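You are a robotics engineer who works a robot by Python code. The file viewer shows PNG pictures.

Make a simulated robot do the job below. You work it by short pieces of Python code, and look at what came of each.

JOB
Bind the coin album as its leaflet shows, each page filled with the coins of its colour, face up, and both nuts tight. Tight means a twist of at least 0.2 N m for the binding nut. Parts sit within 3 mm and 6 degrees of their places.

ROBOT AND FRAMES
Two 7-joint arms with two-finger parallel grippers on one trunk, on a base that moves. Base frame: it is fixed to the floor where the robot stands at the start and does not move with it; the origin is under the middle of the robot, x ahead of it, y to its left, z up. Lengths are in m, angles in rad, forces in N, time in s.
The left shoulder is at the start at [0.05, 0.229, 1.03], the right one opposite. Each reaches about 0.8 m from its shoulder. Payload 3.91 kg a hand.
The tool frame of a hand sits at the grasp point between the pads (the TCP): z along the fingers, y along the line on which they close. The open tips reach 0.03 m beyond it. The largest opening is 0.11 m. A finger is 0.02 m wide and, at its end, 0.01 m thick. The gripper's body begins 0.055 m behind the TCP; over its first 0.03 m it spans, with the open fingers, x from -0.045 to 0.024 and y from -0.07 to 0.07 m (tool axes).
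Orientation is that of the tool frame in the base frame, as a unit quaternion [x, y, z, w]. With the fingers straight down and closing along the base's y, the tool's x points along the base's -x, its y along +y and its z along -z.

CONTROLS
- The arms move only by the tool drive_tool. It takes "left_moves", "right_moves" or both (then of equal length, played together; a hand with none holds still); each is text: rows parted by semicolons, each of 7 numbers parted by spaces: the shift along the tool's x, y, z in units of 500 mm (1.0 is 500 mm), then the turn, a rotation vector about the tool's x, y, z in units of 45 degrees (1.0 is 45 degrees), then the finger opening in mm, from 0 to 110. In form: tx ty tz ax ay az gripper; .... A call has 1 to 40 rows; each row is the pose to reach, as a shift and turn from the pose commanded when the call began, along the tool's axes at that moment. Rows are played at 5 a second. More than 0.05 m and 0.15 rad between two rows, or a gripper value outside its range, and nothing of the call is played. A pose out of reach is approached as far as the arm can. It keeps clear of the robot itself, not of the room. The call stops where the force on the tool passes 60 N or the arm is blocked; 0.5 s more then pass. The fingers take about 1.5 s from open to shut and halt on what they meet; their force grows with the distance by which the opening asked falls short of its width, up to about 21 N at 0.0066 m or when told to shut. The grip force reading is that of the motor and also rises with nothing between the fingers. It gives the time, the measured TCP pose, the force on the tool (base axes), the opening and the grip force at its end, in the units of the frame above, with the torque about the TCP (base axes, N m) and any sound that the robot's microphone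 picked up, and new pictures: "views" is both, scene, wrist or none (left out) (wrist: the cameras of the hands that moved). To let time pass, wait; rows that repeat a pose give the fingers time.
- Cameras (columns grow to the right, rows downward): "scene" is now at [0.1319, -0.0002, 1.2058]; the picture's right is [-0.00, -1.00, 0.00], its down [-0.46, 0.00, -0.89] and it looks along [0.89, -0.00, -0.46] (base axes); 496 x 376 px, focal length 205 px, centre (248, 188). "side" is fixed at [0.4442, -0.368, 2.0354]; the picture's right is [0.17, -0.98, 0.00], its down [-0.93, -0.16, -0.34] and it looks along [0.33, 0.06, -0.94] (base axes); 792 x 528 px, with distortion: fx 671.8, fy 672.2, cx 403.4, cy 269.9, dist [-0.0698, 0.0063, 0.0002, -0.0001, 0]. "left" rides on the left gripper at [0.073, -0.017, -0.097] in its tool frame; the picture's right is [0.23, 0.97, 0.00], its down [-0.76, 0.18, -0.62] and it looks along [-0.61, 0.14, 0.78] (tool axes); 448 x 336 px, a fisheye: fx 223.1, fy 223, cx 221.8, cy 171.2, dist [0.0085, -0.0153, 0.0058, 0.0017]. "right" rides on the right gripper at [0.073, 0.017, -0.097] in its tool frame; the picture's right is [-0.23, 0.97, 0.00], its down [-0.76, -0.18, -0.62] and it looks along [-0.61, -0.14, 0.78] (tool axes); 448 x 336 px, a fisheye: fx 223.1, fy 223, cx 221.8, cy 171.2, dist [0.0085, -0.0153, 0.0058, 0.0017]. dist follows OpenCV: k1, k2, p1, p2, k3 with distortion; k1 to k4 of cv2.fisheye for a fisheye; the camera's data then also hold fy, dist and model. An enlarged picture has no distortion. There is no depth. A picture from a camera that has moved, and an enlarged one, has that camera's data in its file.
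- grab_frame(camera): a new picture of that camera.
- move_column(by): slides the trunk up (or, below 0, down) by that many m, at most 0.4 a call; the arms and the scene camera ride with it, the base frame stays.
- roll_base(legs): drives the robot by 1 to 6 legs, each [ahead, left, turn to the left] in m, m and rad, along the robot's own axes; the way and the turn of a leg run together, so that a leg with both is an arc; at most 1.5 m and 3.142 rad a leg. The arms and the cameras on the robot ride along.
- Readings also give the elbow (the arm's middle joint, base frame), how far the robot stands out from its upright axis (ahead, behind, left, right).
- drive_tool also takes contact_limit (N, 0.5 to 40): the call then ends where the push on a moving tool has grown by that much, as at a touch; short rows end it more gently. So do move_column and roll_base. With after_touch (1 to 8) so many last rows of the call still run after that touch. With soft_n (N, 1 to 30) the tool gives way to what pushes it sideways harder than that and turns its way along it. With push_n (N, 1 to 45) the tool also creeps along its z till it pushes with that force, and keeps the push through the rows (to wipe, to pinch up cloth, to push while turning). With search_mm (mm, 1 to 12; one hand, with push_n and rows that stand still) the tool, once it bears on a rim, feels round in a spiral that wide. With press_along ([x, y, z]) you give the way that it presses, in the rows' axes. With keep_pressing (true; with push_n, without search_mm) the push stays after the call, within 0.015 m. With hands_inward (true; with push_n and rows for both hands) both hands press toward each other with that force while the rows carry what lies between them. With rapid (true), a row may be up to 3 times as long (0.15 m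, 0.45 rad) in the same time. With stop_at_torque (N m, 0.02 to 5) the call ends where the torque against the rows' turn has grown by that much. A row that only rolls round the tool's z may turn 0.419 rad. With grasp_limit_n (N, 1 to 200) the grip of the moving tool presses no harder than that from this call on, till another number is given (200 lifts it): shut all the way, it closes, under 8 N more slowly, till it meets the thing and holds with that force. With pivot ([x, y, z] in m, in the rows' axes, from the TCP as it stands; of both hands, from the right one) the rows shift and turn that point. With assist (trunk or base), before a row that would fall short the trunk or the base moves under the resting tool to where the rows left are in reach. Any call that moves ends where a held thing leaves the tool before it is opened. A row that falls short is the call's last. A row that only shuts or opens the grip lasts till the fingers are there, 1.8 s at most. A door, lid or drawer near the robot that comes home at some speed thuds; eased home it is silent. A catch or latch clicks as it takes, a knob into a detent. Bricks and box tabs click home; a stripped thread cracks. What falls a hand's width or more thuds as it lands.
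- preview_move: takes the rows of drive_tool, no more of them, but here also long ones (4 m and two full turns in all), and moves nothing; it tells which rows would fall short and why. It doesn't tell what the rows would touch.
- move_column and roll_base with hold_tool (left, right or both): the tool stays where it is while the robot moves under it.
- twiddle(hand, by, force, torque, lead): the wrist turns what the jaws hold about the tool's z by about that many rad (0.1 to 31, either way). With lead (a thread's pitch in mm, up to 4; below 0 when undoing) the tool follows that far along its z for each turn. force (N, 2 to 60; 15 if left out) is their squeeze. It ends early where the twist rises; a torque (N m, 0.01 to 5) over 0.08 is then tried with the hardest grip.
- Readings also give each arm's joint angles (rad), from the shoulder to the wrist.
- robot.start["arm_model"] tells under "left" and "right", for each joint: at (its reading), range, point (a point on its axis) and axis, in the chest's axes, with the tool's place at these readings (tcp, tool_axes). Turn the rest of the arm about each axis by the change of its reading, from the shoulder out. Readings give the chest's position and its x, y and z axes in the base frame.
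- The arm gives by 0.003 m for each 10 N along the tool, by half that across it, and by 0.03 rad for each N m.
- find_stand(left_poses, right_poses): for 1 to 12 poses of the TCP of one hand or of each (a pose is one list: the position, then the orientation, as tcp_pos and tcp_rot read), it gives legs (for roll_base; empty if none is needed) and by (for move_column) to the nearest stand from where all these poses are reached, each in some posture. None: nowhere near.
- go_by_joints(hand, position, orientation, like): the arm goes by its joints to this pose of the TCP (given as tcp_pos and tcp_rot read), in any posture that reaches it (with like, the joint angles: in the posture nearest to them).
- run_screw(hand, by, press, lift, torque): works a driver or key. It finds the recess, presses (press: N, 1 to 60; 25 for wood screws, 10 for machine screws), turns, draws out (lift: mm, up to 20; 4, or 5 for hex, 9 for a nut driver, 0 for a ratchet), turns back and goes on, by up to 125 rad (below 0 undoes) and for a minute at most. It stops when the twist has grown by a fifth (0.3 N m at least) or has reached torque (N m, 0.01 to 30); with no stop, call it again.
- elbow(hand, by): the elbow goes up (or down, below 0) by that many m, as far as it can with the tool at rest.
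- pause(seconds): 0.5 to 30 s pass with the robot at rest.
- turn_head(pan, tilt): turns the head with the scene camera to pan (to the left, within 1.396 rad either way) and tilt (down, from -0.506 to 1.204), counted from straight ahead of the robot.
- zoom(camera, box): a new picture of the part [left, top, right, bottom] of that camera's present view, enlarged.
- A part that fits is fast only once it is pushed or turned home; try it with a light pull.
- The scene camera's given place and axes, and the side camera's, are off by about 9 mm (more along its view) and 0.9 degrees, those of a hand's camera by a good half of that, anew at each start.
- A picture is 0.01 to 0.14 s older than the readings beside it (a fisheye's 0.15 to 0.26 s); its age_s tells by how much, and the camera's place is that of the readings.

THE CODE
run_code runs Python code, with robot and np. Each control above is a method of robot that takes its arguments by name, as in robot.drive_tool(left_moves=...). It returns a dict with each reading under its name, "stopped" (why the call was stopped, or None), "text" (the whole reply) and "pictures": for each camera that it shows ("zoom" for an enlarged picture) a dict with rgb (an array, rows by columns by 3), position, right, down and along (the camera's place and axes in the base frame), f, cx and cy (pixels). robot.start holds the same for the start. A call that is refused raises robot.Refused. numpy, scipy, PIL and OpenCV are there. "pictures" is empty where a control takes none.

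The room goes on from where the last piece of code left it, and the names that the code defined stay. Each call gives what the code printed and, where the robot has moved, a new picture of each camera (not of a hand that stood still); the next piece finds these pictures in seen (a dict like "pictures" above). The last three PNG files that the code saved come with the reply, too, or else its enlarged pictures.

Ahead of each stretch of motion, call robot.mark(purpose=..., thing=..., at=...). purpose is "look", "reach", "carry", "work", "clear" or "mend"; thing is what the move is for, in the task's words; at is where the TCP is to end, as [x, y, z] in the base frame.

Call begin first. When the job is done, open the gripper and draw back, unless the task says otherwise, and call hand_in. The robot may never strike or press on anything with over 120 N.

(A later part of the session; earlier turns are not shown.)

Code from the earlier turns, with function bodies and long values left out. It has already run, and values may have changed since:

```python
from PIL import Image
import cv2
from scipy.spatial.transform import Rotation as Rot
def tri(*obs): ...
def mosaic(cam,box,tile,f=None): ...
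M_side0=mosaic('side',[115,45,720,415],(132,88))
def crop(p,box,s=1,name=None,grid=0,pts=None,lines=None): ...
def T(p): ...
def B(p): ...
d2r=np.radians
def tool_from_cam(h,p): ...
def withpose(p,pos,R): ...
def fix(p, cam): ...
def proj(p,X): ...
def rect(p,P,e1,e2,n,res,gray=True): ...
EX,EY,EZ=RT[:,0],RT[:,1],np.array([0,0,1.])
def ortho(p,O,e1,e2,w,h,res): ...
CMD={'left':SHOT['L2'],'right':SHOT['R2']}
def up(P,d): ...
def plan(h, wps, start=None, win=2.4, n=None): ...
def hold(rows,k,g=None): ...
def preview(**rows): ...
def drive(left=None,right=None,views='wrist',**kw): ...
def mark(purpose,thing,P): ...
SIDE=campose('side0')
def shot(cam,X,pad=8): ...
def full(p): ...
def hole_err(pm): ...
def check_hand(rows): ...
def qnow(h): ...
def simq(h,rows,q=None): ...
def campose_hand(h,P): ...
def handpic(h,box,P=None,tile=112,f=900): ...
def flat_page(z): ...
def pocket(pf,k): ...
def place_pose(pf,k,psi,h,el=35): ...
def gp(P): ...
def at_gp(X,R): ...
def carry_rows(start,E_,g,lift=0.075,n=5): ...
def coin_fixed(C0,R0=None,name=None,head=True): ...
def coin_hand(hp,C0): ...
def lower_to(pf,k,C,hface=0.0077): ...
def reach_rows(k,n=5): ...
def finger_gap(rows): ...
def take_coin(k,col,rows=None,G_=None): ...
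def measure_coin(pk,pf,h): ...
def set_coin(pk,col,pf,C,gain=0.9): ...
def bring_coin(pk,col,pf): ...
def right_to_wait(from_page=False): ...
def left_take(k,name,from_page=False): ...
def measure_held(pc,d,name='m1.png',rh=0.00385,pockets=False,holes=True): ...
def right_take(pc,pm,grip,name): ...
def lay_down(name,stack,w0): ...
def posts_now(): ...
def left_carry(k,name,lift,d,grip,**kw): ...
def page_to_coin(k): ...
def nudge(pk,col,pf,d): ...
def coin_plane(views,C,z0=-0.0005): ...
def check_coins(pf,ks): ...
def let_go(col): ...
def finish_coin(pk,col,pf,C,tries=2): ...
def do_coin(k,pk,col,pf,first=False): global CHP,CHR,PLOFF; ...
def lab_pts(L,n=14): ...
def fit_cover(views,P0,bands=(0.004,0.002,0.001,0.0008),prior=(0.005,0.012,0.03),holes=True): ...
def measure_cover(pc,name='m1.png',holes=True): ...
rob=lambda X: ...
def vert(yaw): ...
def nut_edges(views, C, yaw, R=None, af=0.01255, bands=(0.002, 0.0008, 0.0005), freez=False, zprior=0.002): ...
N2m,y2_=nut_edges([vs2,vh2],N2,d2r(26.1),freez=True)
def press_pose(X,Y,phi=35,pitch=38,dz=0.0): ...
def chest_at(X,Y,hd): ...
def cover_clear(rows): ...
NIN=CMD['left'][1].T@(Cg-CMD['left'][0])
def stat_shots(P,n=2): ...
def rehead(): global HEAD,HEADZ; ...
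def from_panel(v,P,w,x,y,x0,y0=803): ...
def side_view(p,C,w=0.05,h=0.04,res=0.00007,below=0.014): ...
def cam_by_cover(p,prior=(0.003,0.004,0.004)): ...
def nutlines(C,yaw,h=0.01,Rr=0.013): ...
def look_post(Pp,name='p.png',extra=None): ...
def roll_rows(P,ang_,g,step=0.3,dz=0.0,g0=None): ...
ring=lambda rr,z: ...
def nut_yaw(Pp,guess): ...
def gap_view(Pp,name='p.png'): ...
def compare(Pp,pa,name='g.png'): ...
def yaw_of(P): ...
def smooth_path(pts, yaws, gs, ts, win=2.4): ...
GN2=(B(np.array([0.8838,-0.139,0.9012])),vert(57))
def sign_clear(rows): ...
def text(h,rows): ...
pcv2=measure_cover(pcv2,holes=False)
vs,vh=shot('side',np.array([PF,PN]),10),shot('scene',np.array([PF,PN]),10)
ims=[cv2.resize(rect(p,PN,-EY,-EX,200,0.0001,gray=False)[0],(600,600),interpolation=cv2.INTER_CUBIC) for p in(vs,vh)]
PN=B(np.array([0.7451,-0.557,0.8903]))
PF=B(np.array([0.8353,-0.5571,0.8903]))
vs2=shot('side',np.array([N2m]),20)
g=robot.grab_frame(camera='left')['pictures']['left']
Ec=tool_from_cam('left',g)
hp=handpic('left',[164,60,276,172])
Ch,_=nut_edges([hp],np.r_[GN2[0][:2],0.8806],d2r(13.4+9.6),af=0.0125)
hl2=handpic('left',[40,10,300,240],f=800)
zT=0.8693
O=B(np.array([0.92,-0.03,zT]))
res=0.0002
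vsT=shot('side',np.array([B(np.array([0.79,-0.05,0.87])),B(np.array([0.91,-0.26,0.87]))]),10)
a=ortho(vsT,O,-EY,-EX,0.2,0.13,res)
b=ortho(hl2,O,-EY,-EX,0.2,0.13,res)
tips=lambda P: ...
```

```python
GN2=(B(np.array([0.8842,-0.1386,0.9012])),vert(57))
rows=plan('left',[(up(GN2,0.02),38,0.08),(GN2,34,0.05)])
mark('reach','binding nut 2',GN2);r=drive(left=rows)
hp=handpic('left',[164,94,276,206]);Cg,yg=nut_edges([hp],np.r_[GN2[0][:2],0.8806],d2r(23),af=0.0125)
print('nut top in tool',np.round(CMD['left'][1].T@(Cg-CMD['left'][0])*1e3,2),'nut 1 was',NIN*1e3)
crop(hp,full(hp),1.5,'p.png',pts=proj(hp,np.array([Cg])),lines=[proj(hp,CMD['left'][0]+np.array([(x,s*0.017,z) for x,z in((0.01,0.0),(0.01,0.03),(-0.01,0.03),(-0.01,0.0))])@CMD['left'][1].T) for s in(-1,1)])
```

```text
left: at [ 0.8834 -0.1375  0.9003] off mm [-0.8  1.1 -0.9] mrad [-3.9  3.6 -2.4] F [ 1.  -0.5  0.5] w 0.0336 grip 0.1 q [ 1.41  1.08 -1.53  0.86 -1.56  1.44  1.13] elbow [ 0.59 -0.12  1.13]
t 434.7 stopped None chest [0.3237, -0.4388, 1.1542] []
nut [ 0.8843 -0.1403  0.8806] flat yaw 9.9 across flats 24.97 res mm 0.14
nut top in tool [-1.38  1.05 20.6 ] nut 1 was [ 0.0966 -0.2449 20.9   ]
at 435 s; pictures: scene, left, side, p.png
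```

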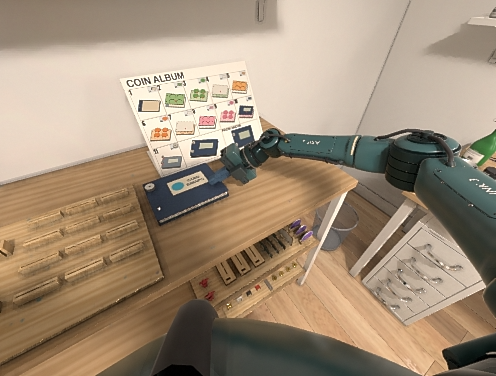

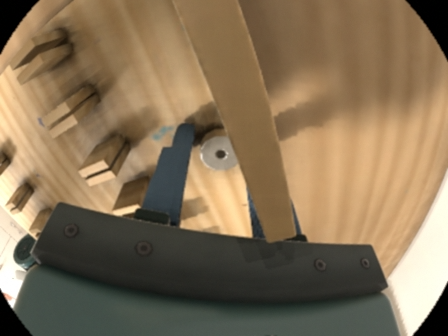

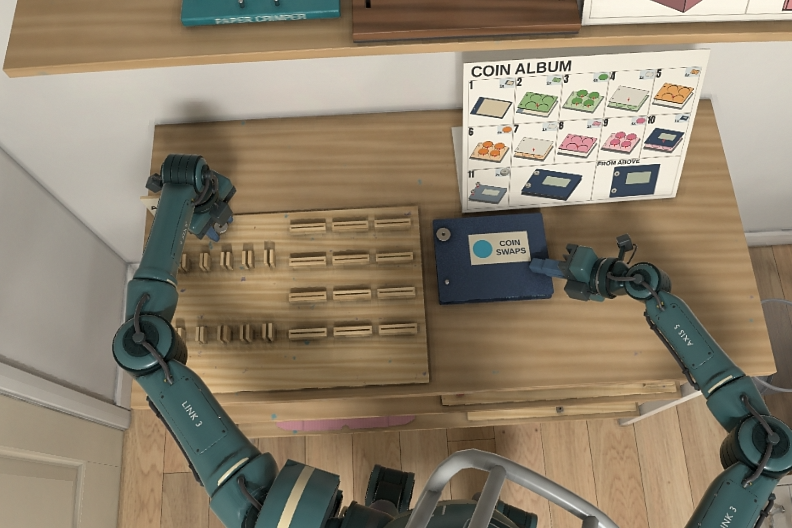

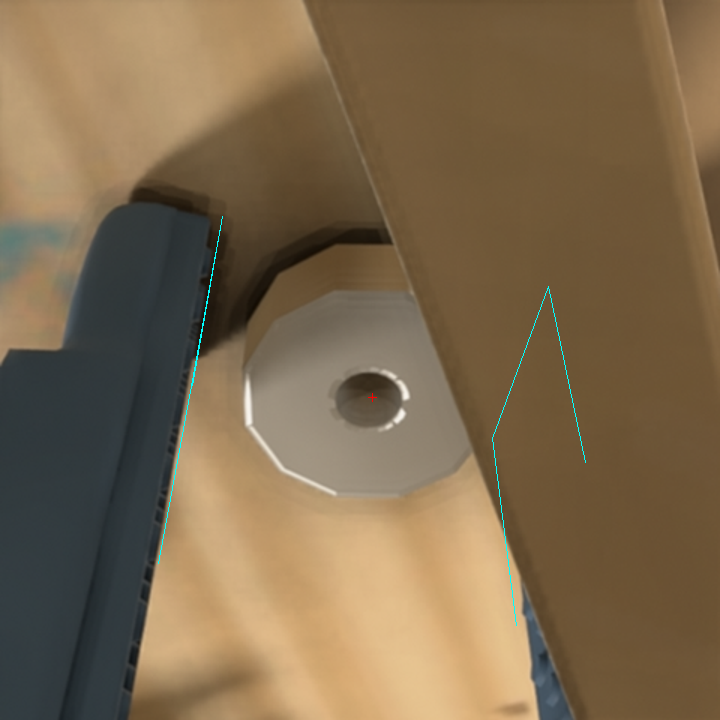

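```python
A=CMD['left'];G=(A[0]+A[1]@[-0.0009,0.0007,-0.0006],A[1])
mark('reach','binding nut 2',G);r=drive(left=[(G,30.),(G,0.)],views='none')
hp=handpic('left',[164,94,276,206]);Cg,yg=nut_edges([hp],np.r_[G[0][:2],0.8806],d2r(23),af=0.0125)
print('nut top in tool',np.round(CMD['left'][1].T@(Cg-CMD['left'][0])*1e3,2))
assert r['left_grip_force']>15 and 0.022<r['left_gripper_width']<0.026
A=CMD['left'];HP=(np.r_[PN[:2],0.9265],vert(30))
pts=[A[0],A[0]+[0,0,0.03],A[0]+(HP[0]-A[0])*[0.12,0.12,0]+[0,0,0.058],HP[0]+(A[0]-HP[0])*[0.1,0.1,0]+[0,0,0.022],HP[0]]
rows=smooth_path(pts,[57,57,55,32,30],[0]*5,[0,0.3,0.7,2.5,3.1])
Q=simq('left',rows);print(len(rows),sign_clear(rows)[:8],check_hand(rows),np.round(Q[-1],2),max(np.linalg.norm(a[0][0]-b[0][0]) for a,b in zip(rows,rows[1:])))
pv=preview(left=rows);print(pv)
if pv.startswith('every'):
    mark('carry','binding nut 2',HP);r=drive(left=rows);print(r.get('right_still pressing with'),r['right_wrist_force'])
    vh,vr=look_post(PN)
```

```text
left: at [ 0.8843 -0.1385  0.9016] off mm [-0.   1.2 -0.2] mrad [-4.9  1.5 -2.5] F [ 0.2  0.1 -0.7] w 0.0249 grip 20.8 q [ 1.41  1.08 -1.53  0.85 -1.56  1.44  1.13] elbow [ 0.59 -0.12  1.13]
t 435.4 stopped None chest [0.3238, -0.4388, 1.1542] []
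nut [ 0.884  -0.141   0.8806] flat yaw 8.8 across flats 25.18 res mm 0.08
nut top in tool [-1.19  0.47 21.2 ]
18 [0.019 0.022 0.039 0.063 0.074 0.084 0.106 0.135] ('body', {'coins': 0.048}, 'fingers', {'coins': 0.0, 'table': 0.017}) [ 1.47  0.53 -1.56  1.49 -1.66  1.52  1.84  0.  ] 0.03793077042268008
every row is in reach
left: at [ 0.7443 -0.5573  0.9275] off mm [-0.8 -0.3  1. ] mrad [2.7 2.7 0.1] F [ 0.8 -0.3  0.4] w 0.0249 grip 21.6 q [ 1.51  0.53 -1.57  1.48 -1.62  1.54  1.84] elbow [ 0.65 -0.27  1.13]
t 439.7 stopped None chest [0.3249, -0.4383, 1.1466] []
10 [0.4, 0.3, 9.6]
relocate 45 shift mm [-0.   -0.02  0.38] mrad [ 0.03 -0.11 -0.07] px 0.04
at 440 s; pictures: scene, left, side, p.png
```

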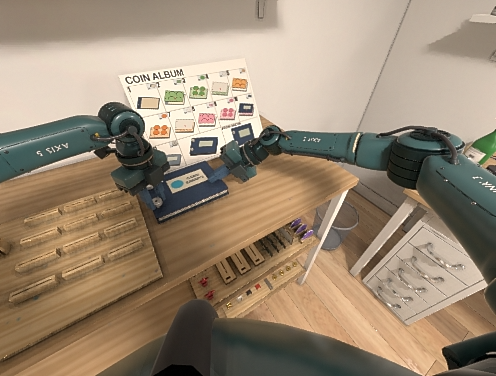

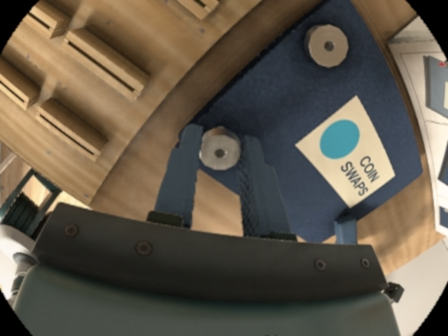

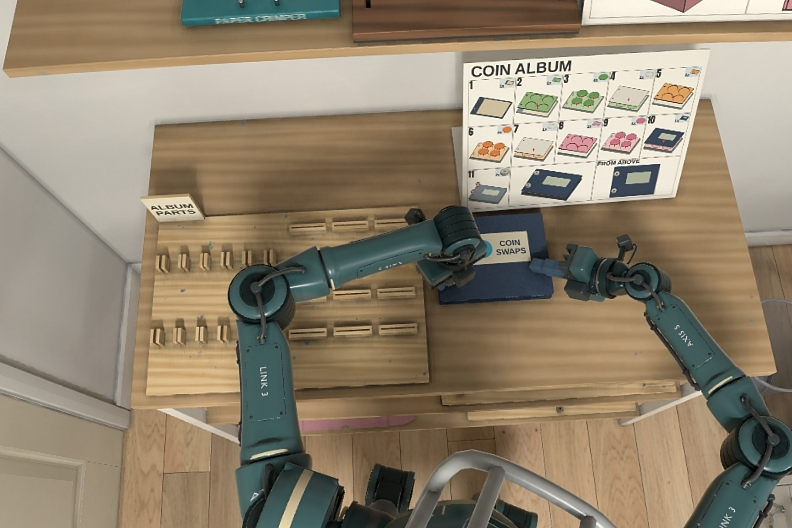

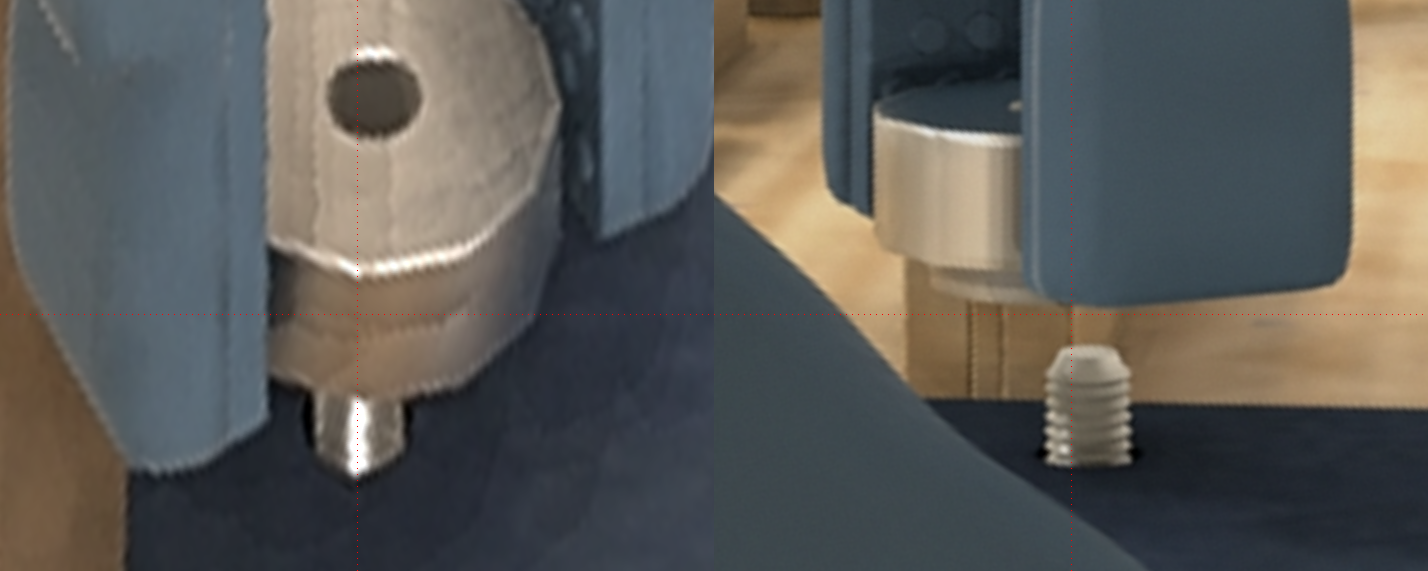

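```python
hl0=handpic('left',[165,0,430,240],f=800);hl=cam_by_cover(hl0);cs=np.array(hl['position'])-hl0['position'];print('left cam shift',np.round(T(cs)*1e3,2))
hx=[PN+B(np.array([0,0,0]))]
dv=PN-np.array(vh['position']);dv[2]=0;dv/=np.linalg.norm(dv);e1=np.cross(dv,EZ);Xh=PN+e1*(375-357)*0.00007+EZ*(314-95)*0.00007
Cn,yn=nut_edges([hl],CMD['left'][0]+[0,0,-0.0205],d2r(13.4+30+12),af=0.0125)
X,e=tri((hl,*proj(hl,Cn)[0]),(vh,*proj(vh,Xh)[0]));print('nut top - post top',np.round(T(X-PN)*1e3,2),e)
C0,_=nut_edges([hl0],X-cs,yn,af=0.0125);ECC=CMD['left'][1].T@(C0-CMD['left'][0]);print('in tool',np.round(ECC*1e3,2))
off=T(X-PN)[:2]
if np.linalg.norm(off-[-0.0018,-0.0012])<0.0007:
    off=(off+[-0.0018,-0.0012])/2;A=CMD['left'];sh=-B(np.r_[off,0])
    W1=(A[0]+sh+[0,0,-0.0025],A[1]);E_=(A[0]+sh+[0,0,-0.012],A[1])
    rows=[(P,0) for P,g in plan('left',[(W1,0,0.012),(E_,0,0.009)],win=1.2)]
    mark('carry','binding nut 2',E_);r=drive(left=rows,contact_limit=3)
    vh,vr=look_post(PN)
```

```text
fit px 0.08 inl 1.00 shift(page axes) mm [-0.57  0.89 -1.08] mrad [ 3.2 -1.9  0.3]
left cam shift [-0.41 -0.84  1.16]
nut [ 0.7439 -0.5586  0.906 ] flat yaw 41.1 across flats 26.33 res mm 0.11
nut top - post top [-0.93 -1.3  16.21] [0.0, 0.0]
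nut [ 0.7437 -0.5578  0.9054] flat yaw 42.8 across flats 25.34 res mm 0.02
in tool [-1.61 -0.04 21.15]
at 440 s; pictures: 1467_zoom.png, 1468_zoom.png, 1469_zoom.png
```

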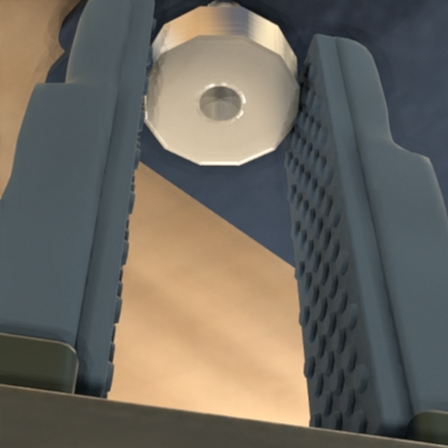

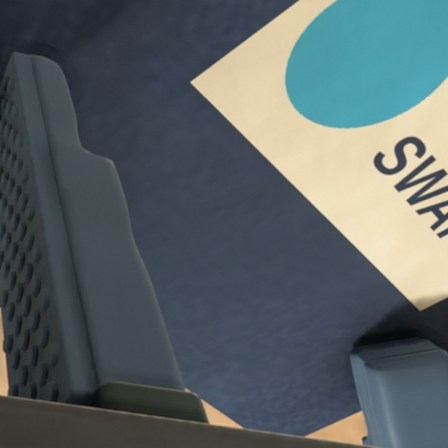

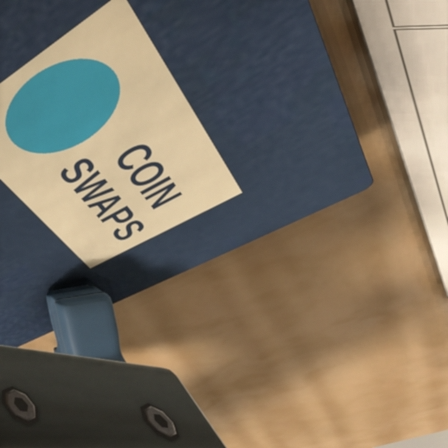

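```python
A=CMD['left'];sh=B(np.array([0.00175,0.00135,0]))
W1=(A[0]+sh+[0,0,-0.002],A[1]);E_=(A[0]+sh+[0,0,-0.012],A[1])
rows=[(P,0) for P,g in plan('left',[(W1,0,0.012),(E_,0,0.009)],win=1.2)]
mark('carry','binding nut 2',E_);r=drive(left=rows,contact_limit=3)
vh,vr=look_post(PN)
```

```text
left: at [ 0.7464 -0.5554  0.9211] off mm [-0.4  0.3  6.6] mrad [1.2 2.1 0.8] F [ 0.5 -1.8 -0.7] w 0.0249 grip 20.7 q [ 1.5   0.53 -1.57  1.48 -1.63  1.53  1.83] elbow [ 0.65 -0.27  1.13]
t 441.6 stopped stopped in row 7 (left hand): the force on the tool changed by as much as was asked; the commanded pose now lies on the row's line, as far along as the tool got chest [0.3248, -0.4383, 1.1467] []
t: 441.6
left_tcp_pos: [0.8544, -0.3686, 0.9212]
left_tcp_rot: [0.929, 0.37, 0.0, -0.001]
left_wrist_force: [0.9, -1.6, -0.7]
left_wrist_torque: [-0.06, -0.02, 0.0]
left_gripper_width: 0.0249
left_grip_force: 20.7
left_joint angles: [1.497, 0.534, -1.574, 1.48, -1.628, 1.527, 1.833]
left_elbow: [0.6983, -0.1111, 1.1267]
right_tcp_pos: [0.904, -0.5421, 0.9069]
right_tcp_rot: [0.88, -0.13, 0.07, -0.452]
right_wrist_force: [0.1, 0.1, 10.1]
right_still pressing with: 10
right_wrist_torque: [0.19, -0.01, -0.05]
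right_gripper_width: 0.0001
right_grip_force: 15.1
right_joint angles: [1.401, 0.485, -1.714, 1.183, -0.719, 0.709, 0.353]
right_elbow: [0.6065, -0.8326, 1.096]
left joints allow a turn about the tool's z of: [4.712, -1.222]
trunk travel left (down, up): [-0.366, 0.137]
robot x, y, heading: [0.326, -0.4389, -0.124]
stands out: [0.668, 0.295, 0.431, 0.423]
chest position: [0.3248, -0.4383, 1.1467]
chest axes: [[0.992, -0.1263, 0.001], [0.1263, 0.992, 0.0], [-0.001, 0.0001, 1.0]]
head pan, tilt: [-0.201, 0.768]
stopped in row 7 (left hand): the force on the tool changed by as much as was asked; the commanded pose now lies on the row's line, as far along as the tool got
relocate 46 shift mm [ 0.    0.02 -0.13] mrad [ 0.01 -0.05 -0.03] px 0.04
at 442 s; pictures: scene, left, side, p.png
```

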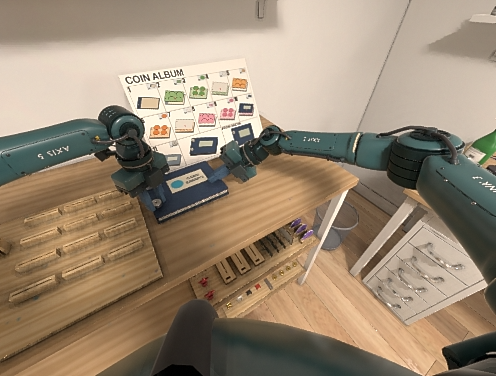

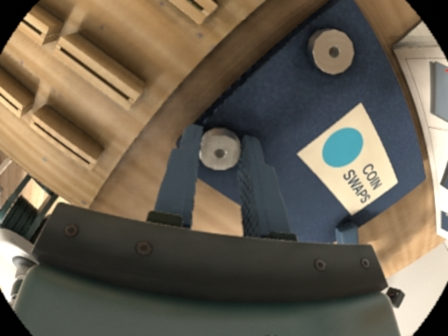

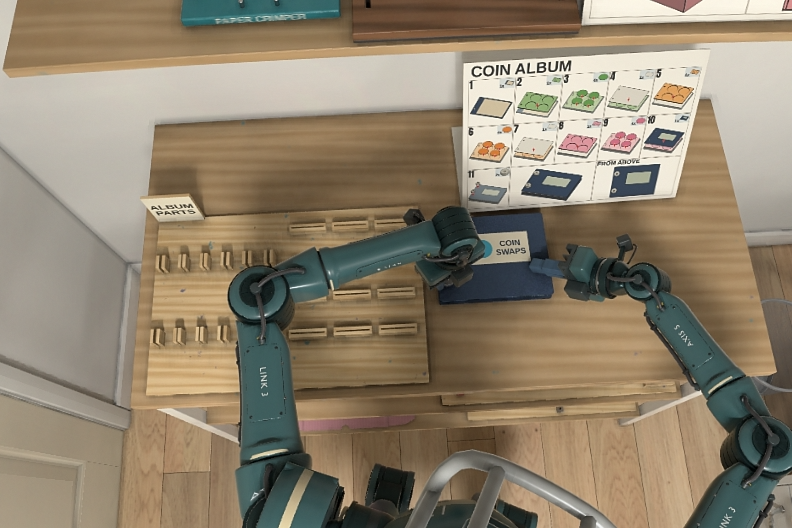

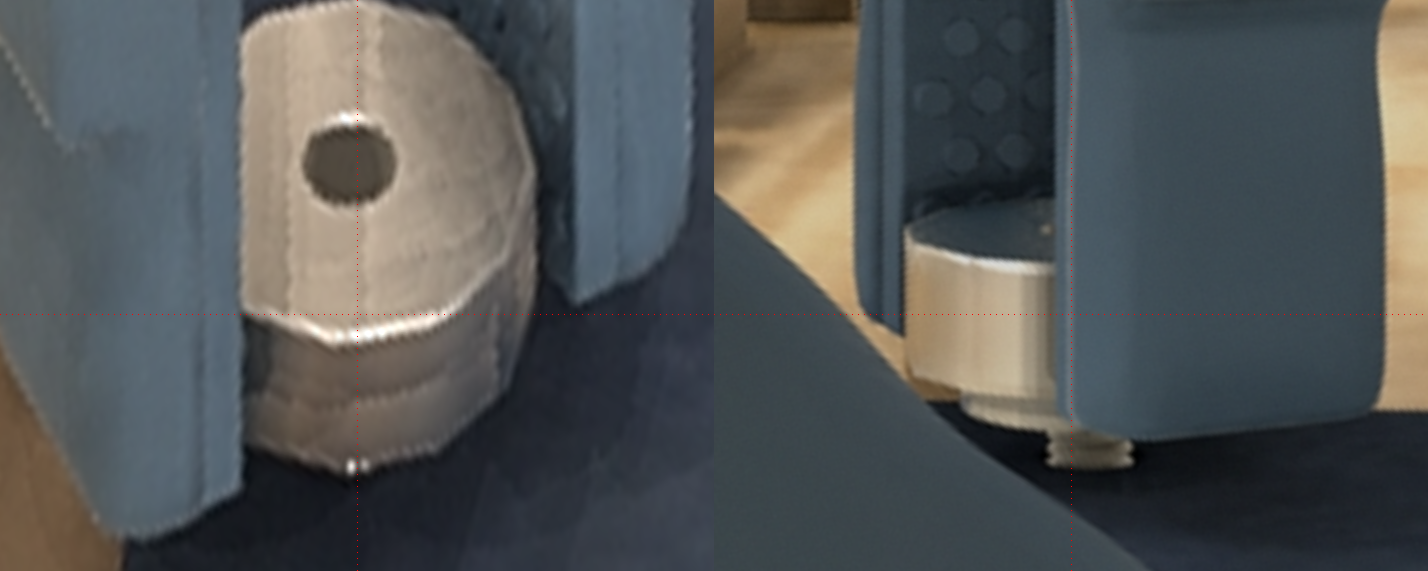

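```python
vh,vr=look_post(PN)
for k in range(3):
    g=robot.grab_frame(camera='left');print(g['text'][:200],np.round(T(tool_from_cam('left',g['pictures']['left'])[0]),4),{k:v for k,v in g['pictures']['left'].items() if k in('age_s',)})
```

```text
relocate 46 shift mm [ 0.   -0.   -0.07] mrad [ 0.   -0.09 -0.  ] px 0.04
taken [ 0.7467 -0.5549  0.9204] {'age_s': 0.212}
taken [ 0.7467 -0.5549  0.9204] {'age_s': 0.212}
taken [ 0.7467 -0.5549  0.9204] {'age_s': 0.212}
at 442 s; pictures: p.png
```

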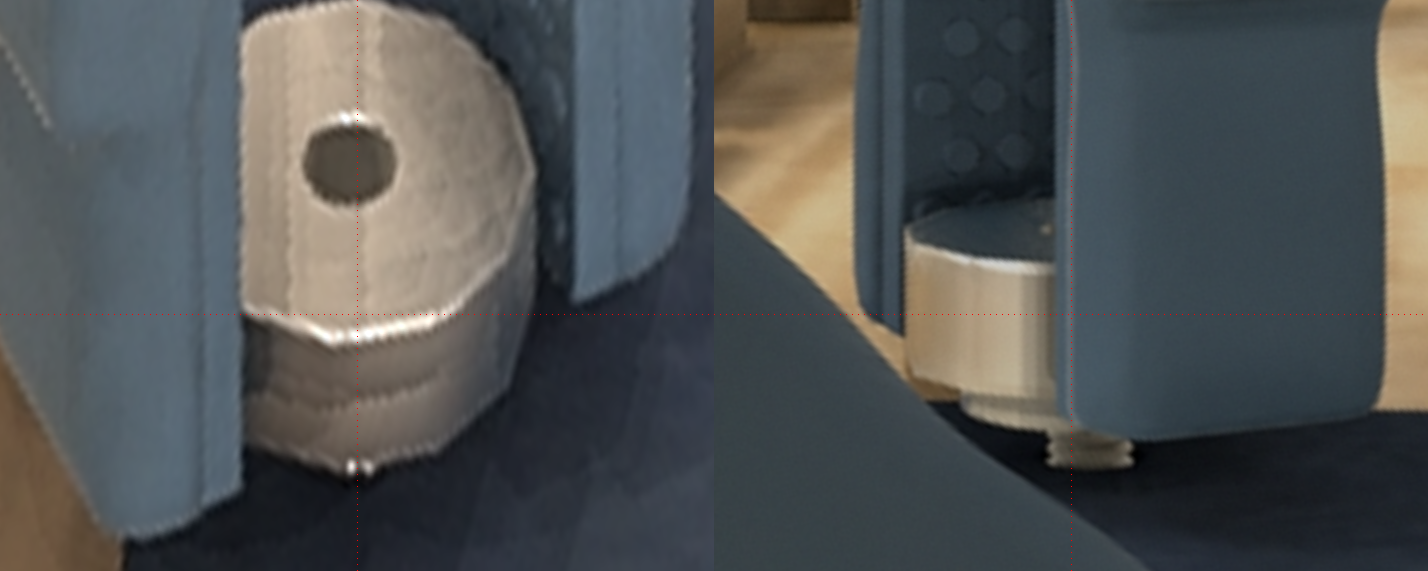

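```python
CMD['left']=(np.r_[(A[0]+sh)[:2],0.9198],vert(30));A0=CMD['left']
ECC=np.array([-0.0015,0,0]);AX=A0[0]+A0[1]@ECC+B(np.array([-0.0001,-0.0004,0]))
def stroke(step):
    rr=roll_rows((AX,A0[1]),d2r(255),0,step=step);return [((AX-A0[1]@ECC,A0[1]),0)]*3+[((P[0]-P[1]@ECC,P[1]),0) for P,g in rr]
mark('work','binding nut 2',(AX-[0,0,0.003],None))
try: r=drive(left=stroke(0.3),push_n=4,stop_at_torque=0.15)
except robot.Refused as e:
    print('refused',e);r=drive(left=stroke(0.148),push_n=4,stop_at_torque=0.15)
print(r['left_wrist_torque'],r.get('right_still pressing with'));vh,vr=look_post(PN)
```

```text
left: at [ 0.7448 -0.5554  0.9175] off mm [ 0.4  0.3 -2.3] mrad [-3.1 -2.5  5.2] F [ 0.3 -2.4  2.8] w 0.0249 grip 21.3 q [ 1.5   0.54 -1.6   1.49 -1.62  1.5  -2.6 ] elbow [ 0.65 -0.27  1.13]
t 445.8 stopped None chest [0.3247, -0.4384, 1.1466] []
[-0.13, 0.04, 0.03] 10
relocate 46 shift mm [-0.17 -0.06  0.16] mrad [ 0.05 -0.07 -0.07] px 0.04
at 446 s; pictures: scene, left, side, p.png
```

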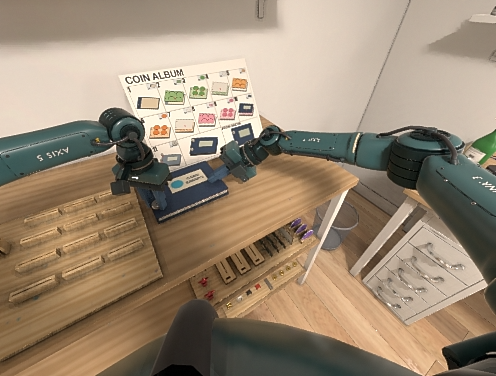

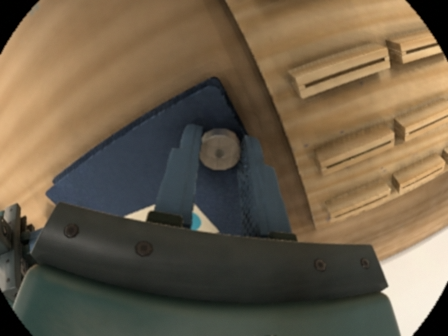

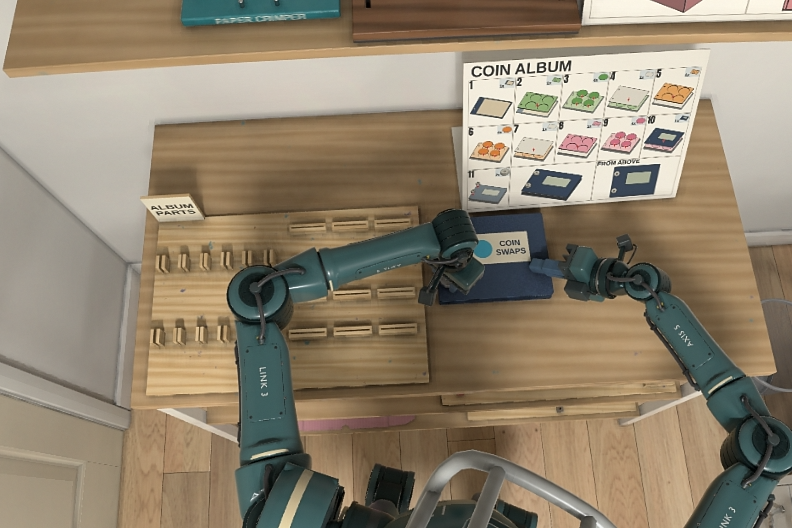

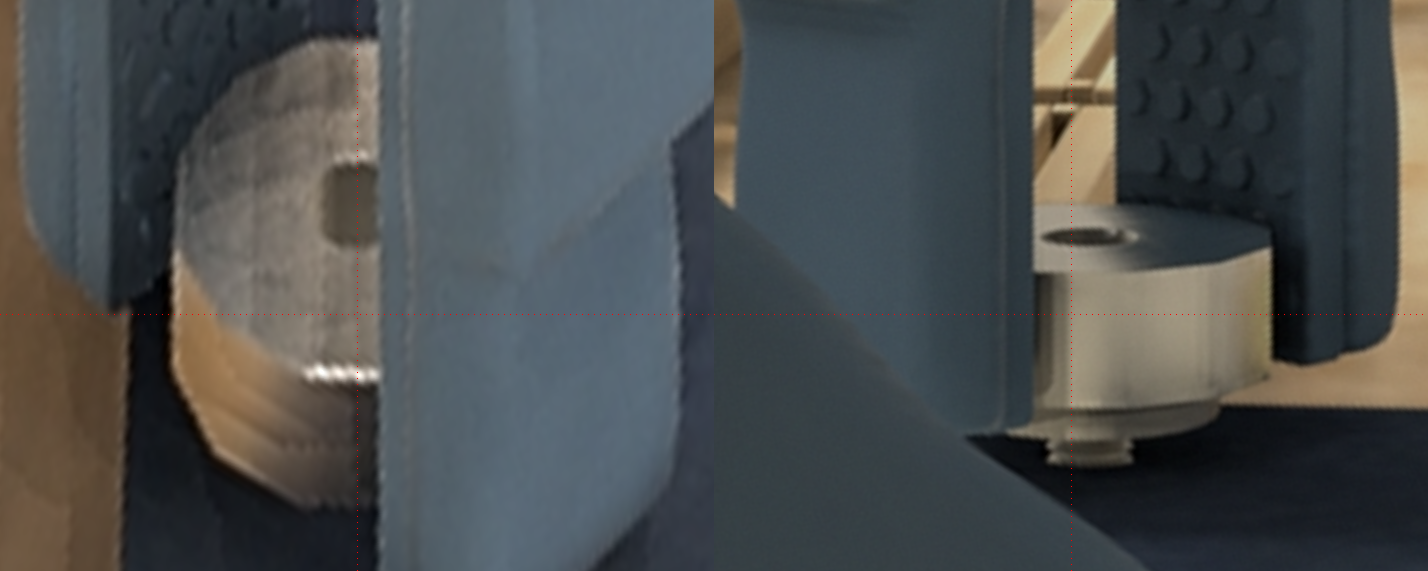

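```python
A=CMD['left'];CMD['left']=(np.r_[A[0][:2],0.9165],A[1])
AX2=AX+B(np.array([0,-0.0005,0]))
def restroke(back_deg,fwd_deg,rise=0.0,step=0.4,xy=None,**kw):
    A=CMD['left'];A2=(np.r_[A[0][:2] if xy is None else xy,A[0][2]+rise],A[1])
    rows=[(A,29.),(A2,33.)]+roll_rows(A2,-d2r(back_deg),33.,step=0.41);rows=hold(rows,1,0)
    if fwd_deg: rows+=roll_rows(rows[-1][0],d2r(fwd_deg),0,step=step,dz=-fwd_deg/360*0.001)
    Q=simq('left',rows);assert len(rows)<=40 and np.abs(Q[:,6]).max()<2.87,(len(rows),Q[:,6])
    mark('work','binding nut 2' if T(A[0])[0]<0.79 else 'binding nut 1',rows[-1][0]);r=drive(left=rows,views='none',**kw);print('torque',r['left_wrist_torque'],'right',r.get('right_still pressing with'));return r
r=restroke(292.5,300,rise=0.001,xy=AX2[:2])
vh,vr=look_post(PN)
```

```text
left: at [ 0.7458 -0.5564  0.9152] off mm [ 0.3  0.9 -1.5] mrad [ 1.3  1.  -1.9] F [-0.5  1.2 -0.8] w 0.0235 grip 20.9 q [ 1.48  0.53 -1.58  1.48 -1.64  1.51 -2.74] elbow [ 0.65 -0.27  1.12]
t 453.2 stopped None chest [0.3256, -0.4388, 1.1485] []
torque [0.0, 0.0, -0.01] right 10
relocate 45 shift mm [0.07 0.26 0.62] mrad [-0.15 -0.08  0.14] px 0.05
at 453 s; pictures: scene, left, side, p.png
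```

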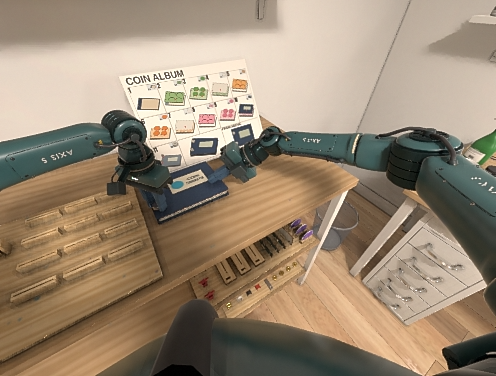

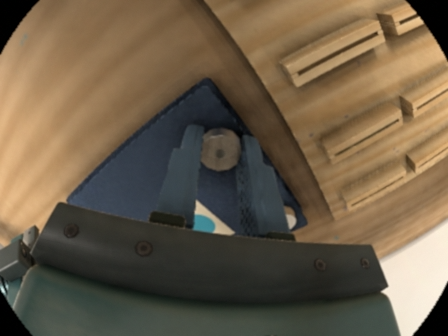

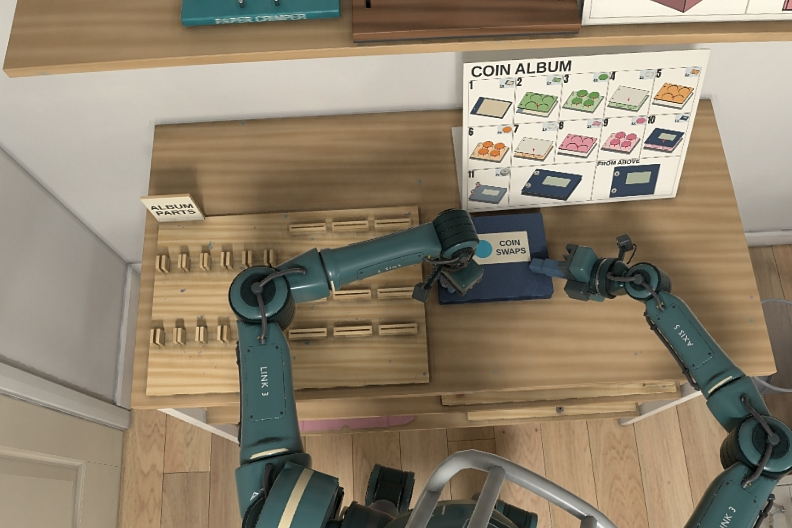

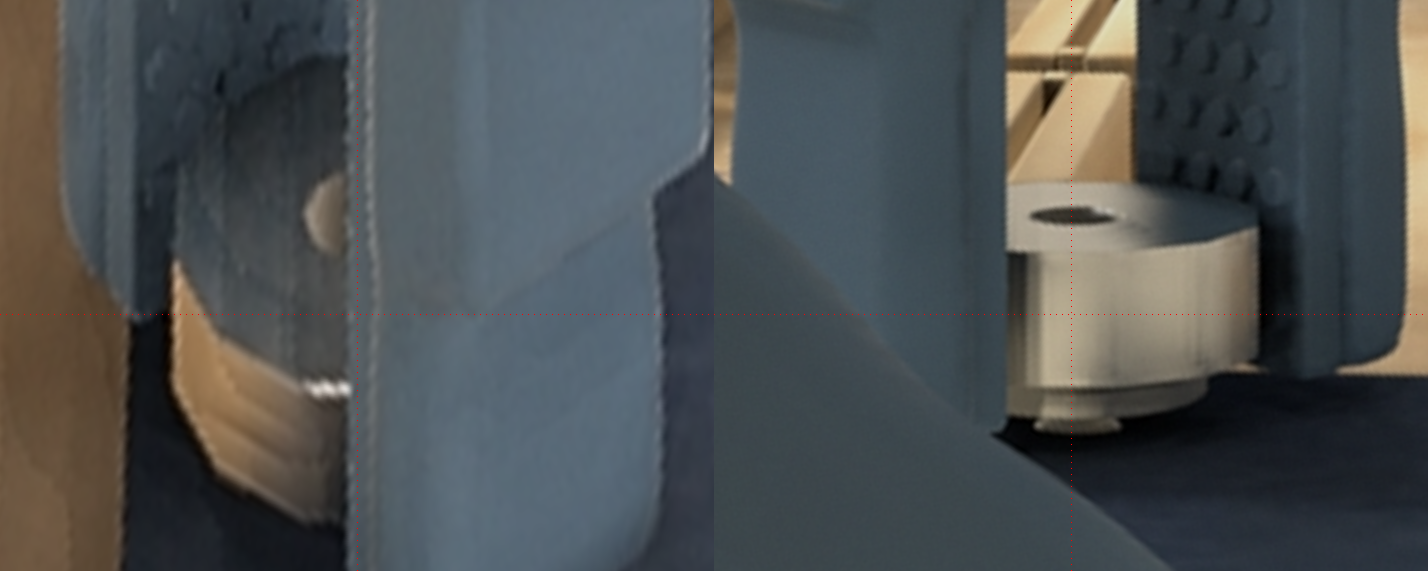

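```python
r=restroke(315,315,rise=0.0022)
assert abs(r['left_wrist_torque'][2])<0.1 and not r['stopped']
r=restroke(315,315,rise=0.0009)
vh,vr=look_post(PN)
```

```text
left: at [ 0.746  -0.5575  0.9167] off mm [ 0.6 -0.2 -1.3] mrad [ 3.1 -1.2 -5.1] F [-0.1 -3.5  0.1] w 0.0235 grip 20.9 q [ 1.51  0.53 -1.6   1.48 -1.62  1.51 -2.74] elbow [ 0.65 -0.27  1.13]
t 461.3 stopped None chest [0.3254, -0.4391, 1.1432] []
torque [0.05, 0.09, 0.01] right 10
left: at [ 0.7452 -0.5576  0.918 ] off mm [-0.2 -0.3  0. ] mrad [1.6 1.2 0.6] F [ 1.5 -0.6  1.6] w 0.0235 grip 20.8 q [ 1.51  0.53 -1.59  1.48 -1.62  1.52 -2.74] elbow [ 0.65 -0.27  1.13]
t 469.1 stopped None chest [0.3251, -0.4403, 1.1449] []
torque [0.02, 0.04, 0.03] right 10
relocate 46 shift mm [ 0.19 -0.13 -1.22] mrad [ 0.07  0.01 -0.25] px 0.04
at 469 s; pictures: scene, side, p.png
```

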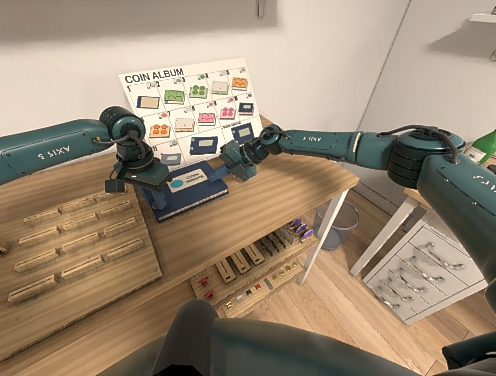

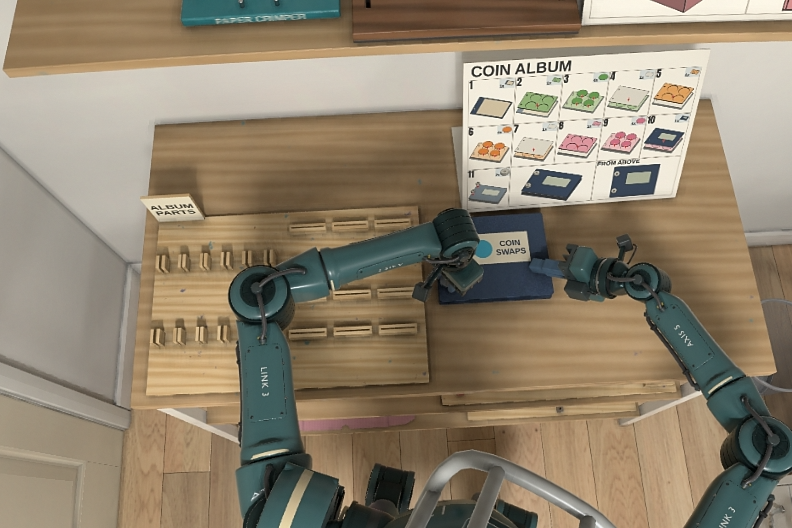

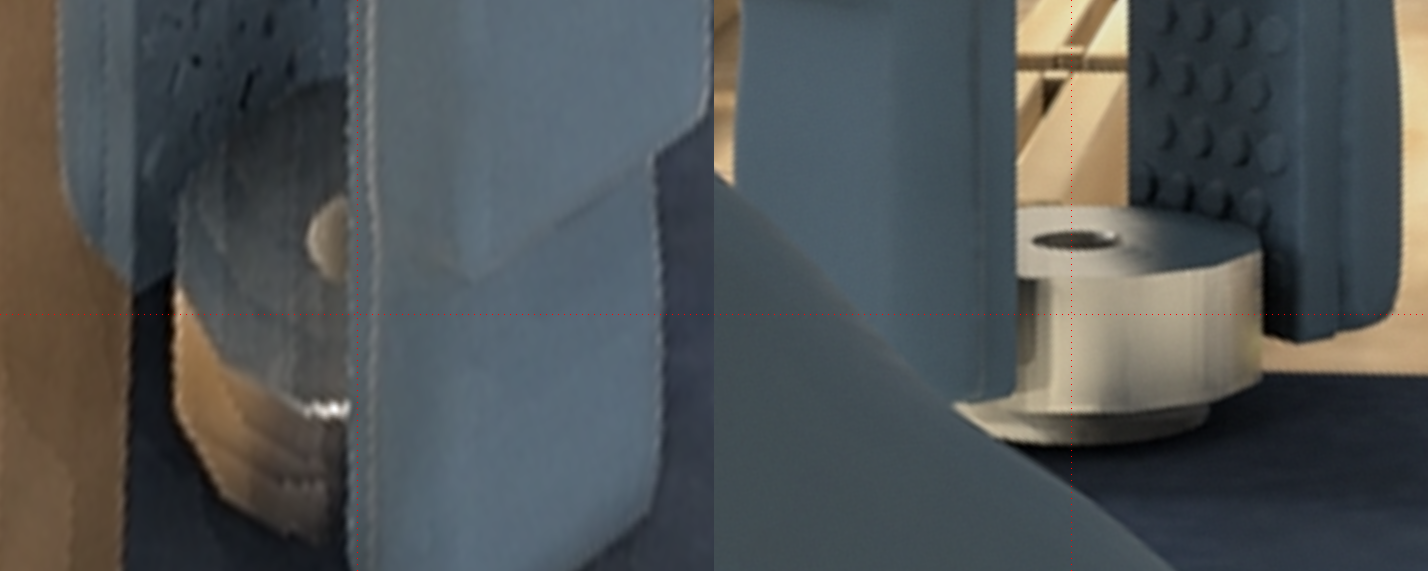

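```python
r=restroke(315,0,rise=-0.0005);t0=r['left_wrist_torque'][2]
A=CMD['left'];rows=roll_rows(A,d2r(315),0,step=0.15,dz=-0.0008);Aend=rows[-1][0]
r=drive(left=rows,stop_at_torque=0.24,views='none');print('torque',t0,r['left_wrist_torque'],r.get('right_still pressing with'));print(np.round(nut_yaw(PN,0),1))
vh,vr=look_post(PN)
```

```text
left: at [ 0.7455 -0.5573  0.9174] off mm [ 0.  -0.  -0.1] mrad [-3.3 -2.4  4.1] F [ 1.8 -0.   0.8] w 0.0233 grip 21.2 q [ 1.43  0.53 -1.49  1.49 -1.7   1.57  2.75] elbow [ 0.65 -0.27  1.11]
t 473.6 stopped None chest [0.3251, -0.4392, 1.1477] []
torque [-0.01, -0.03, -0.01] right 10
left: at [ 0.7457 -0.5573  0.9168] off mm [ 0.2 -0.   0. ] mrad [-1.4  4.3 -1.6] F [0.3 0.5 0.4] w 0.0232 grip 21.2 q [ 1.51  0.53 -1.6   1.48 -1.61  1.51 -2.74] elbow [ 0.65 -0.27  1.13]
t 481.7 stopped None chest [0.3256, -0.4387, 1.1422] []
torque -0.01 [-0.03, 0.01, 0.1] 10
nut [ 0.7454 -0.557   0.8955] flat yaw 1.2 across flats 25.15 res mm 0.17
[  1.2 127.4]
relocate 46 shift mm [-0.3   0.18  0.78] mrad [-0.1  -0.22  0.17] px 0.04
at 482 s; pictures: scene, side, p.png
```

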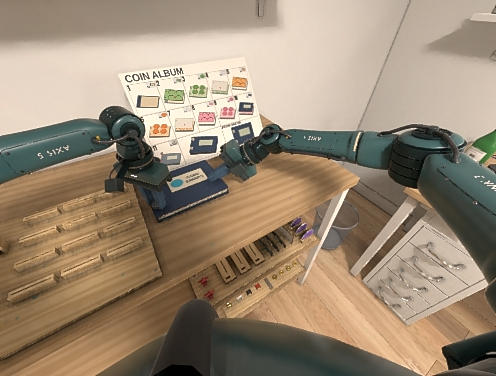

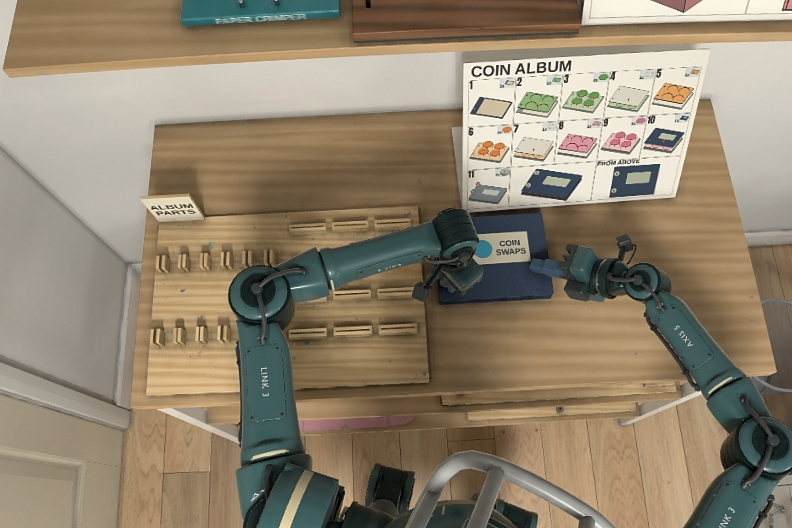

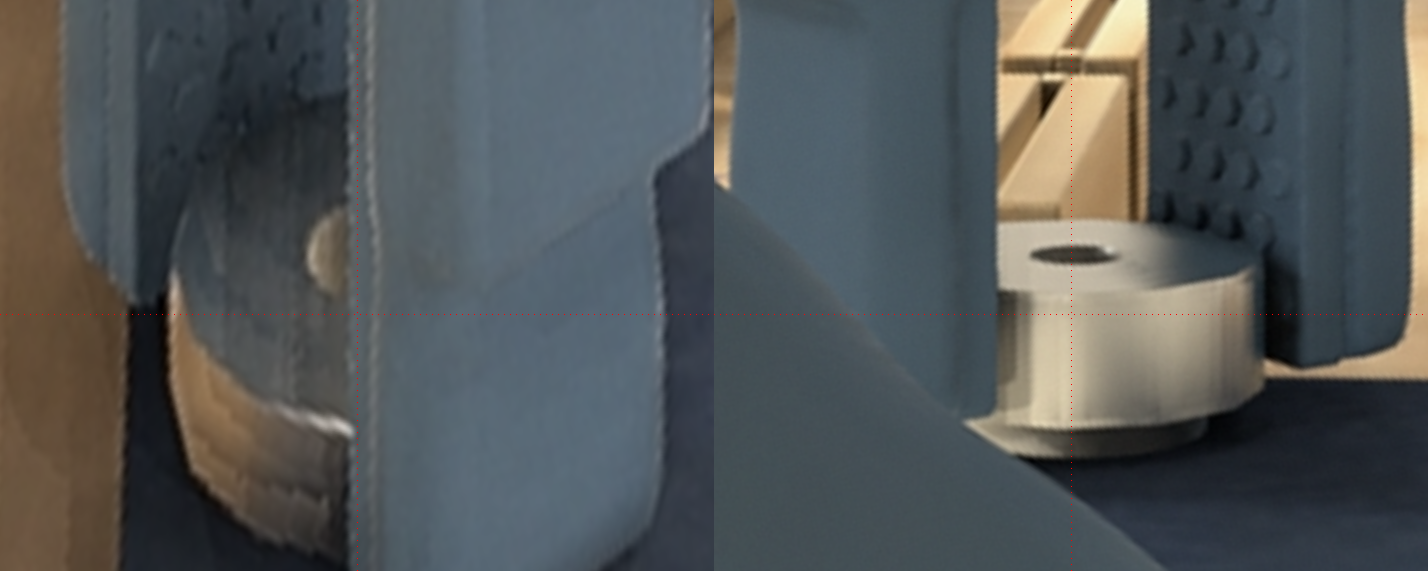

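```python
vr_a=fix(mosaic('right',[125,15,260,200],(56,56),f=1300),'right')
r=restroke(180,0,rise=0.0002);t0=r['left_wrist_torque'][2]
A=CMD['left'];rows=roll_rows(A,d2r(180),0,step=0.085,dz=-0.0004);Astart=A
r=drive(left=rows,stop_at_torque=0.24,views='none');print('torque',t0,r['left_wrist_torque'],r.get('right_still pressing with'))
for g_ in(0,10,20): print(np.round(nut_yaw(PN,g_),1))
vr_b=compare(PN,vr_a)
```

```text
left: at [ 0.7459 -0.5575  0.9173] off mm [ 0.4 -0.2  0.3] mrad [-2.3 -0.4  0.4] F [-0.3 -0.2  0.3] w 0.0232 grip 21.3 q [ 1.46  0.53 -1.53  1.48 -1.66  1.54  0.4 ] elbow [ 0.65 -0.27  1.12]
t 485.1 stopped None chest [0.3264, -0.4388, 1.1458] []
torque [-0.02, 0.05, 0.05] right 10
left: at [ 0.7455 -0.5567  0.9159] off mm [ 0.1  0.6 -0.6] mrad [-5.4  1.3 10. ] F [ 2.  -1.2  0.1] w 0.0232 grip 21.1 q [ 1.53  0.54 -1.6   1.49 -1.6   1.51 -2.73] elbow [ 0.65 -0.27  1.12]
t 494.2 stopped None chest [0.3253, -0.4383, 1.1344] []
torque 0.05 [-0.04, 0.01, 0.21] 10
nut [ 0.7445 -0.556   0.8955] flat yaw -0.9 across flats 24.87 res mm 0.14
[ -0.9 128.1]
nut [ 0.7443 -0.5561  0.8955] flat yaw 17.1 across flats 24.83 res mm 0.02
[ 17.1 128.1]
nut [ 0.7443 -0.5561  0.8955] flat yaw 17.1 across flats 24.83 res mm 0.02
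[ 17.1 128.1]
at 494 s; pictures: scene, side, g.png
```

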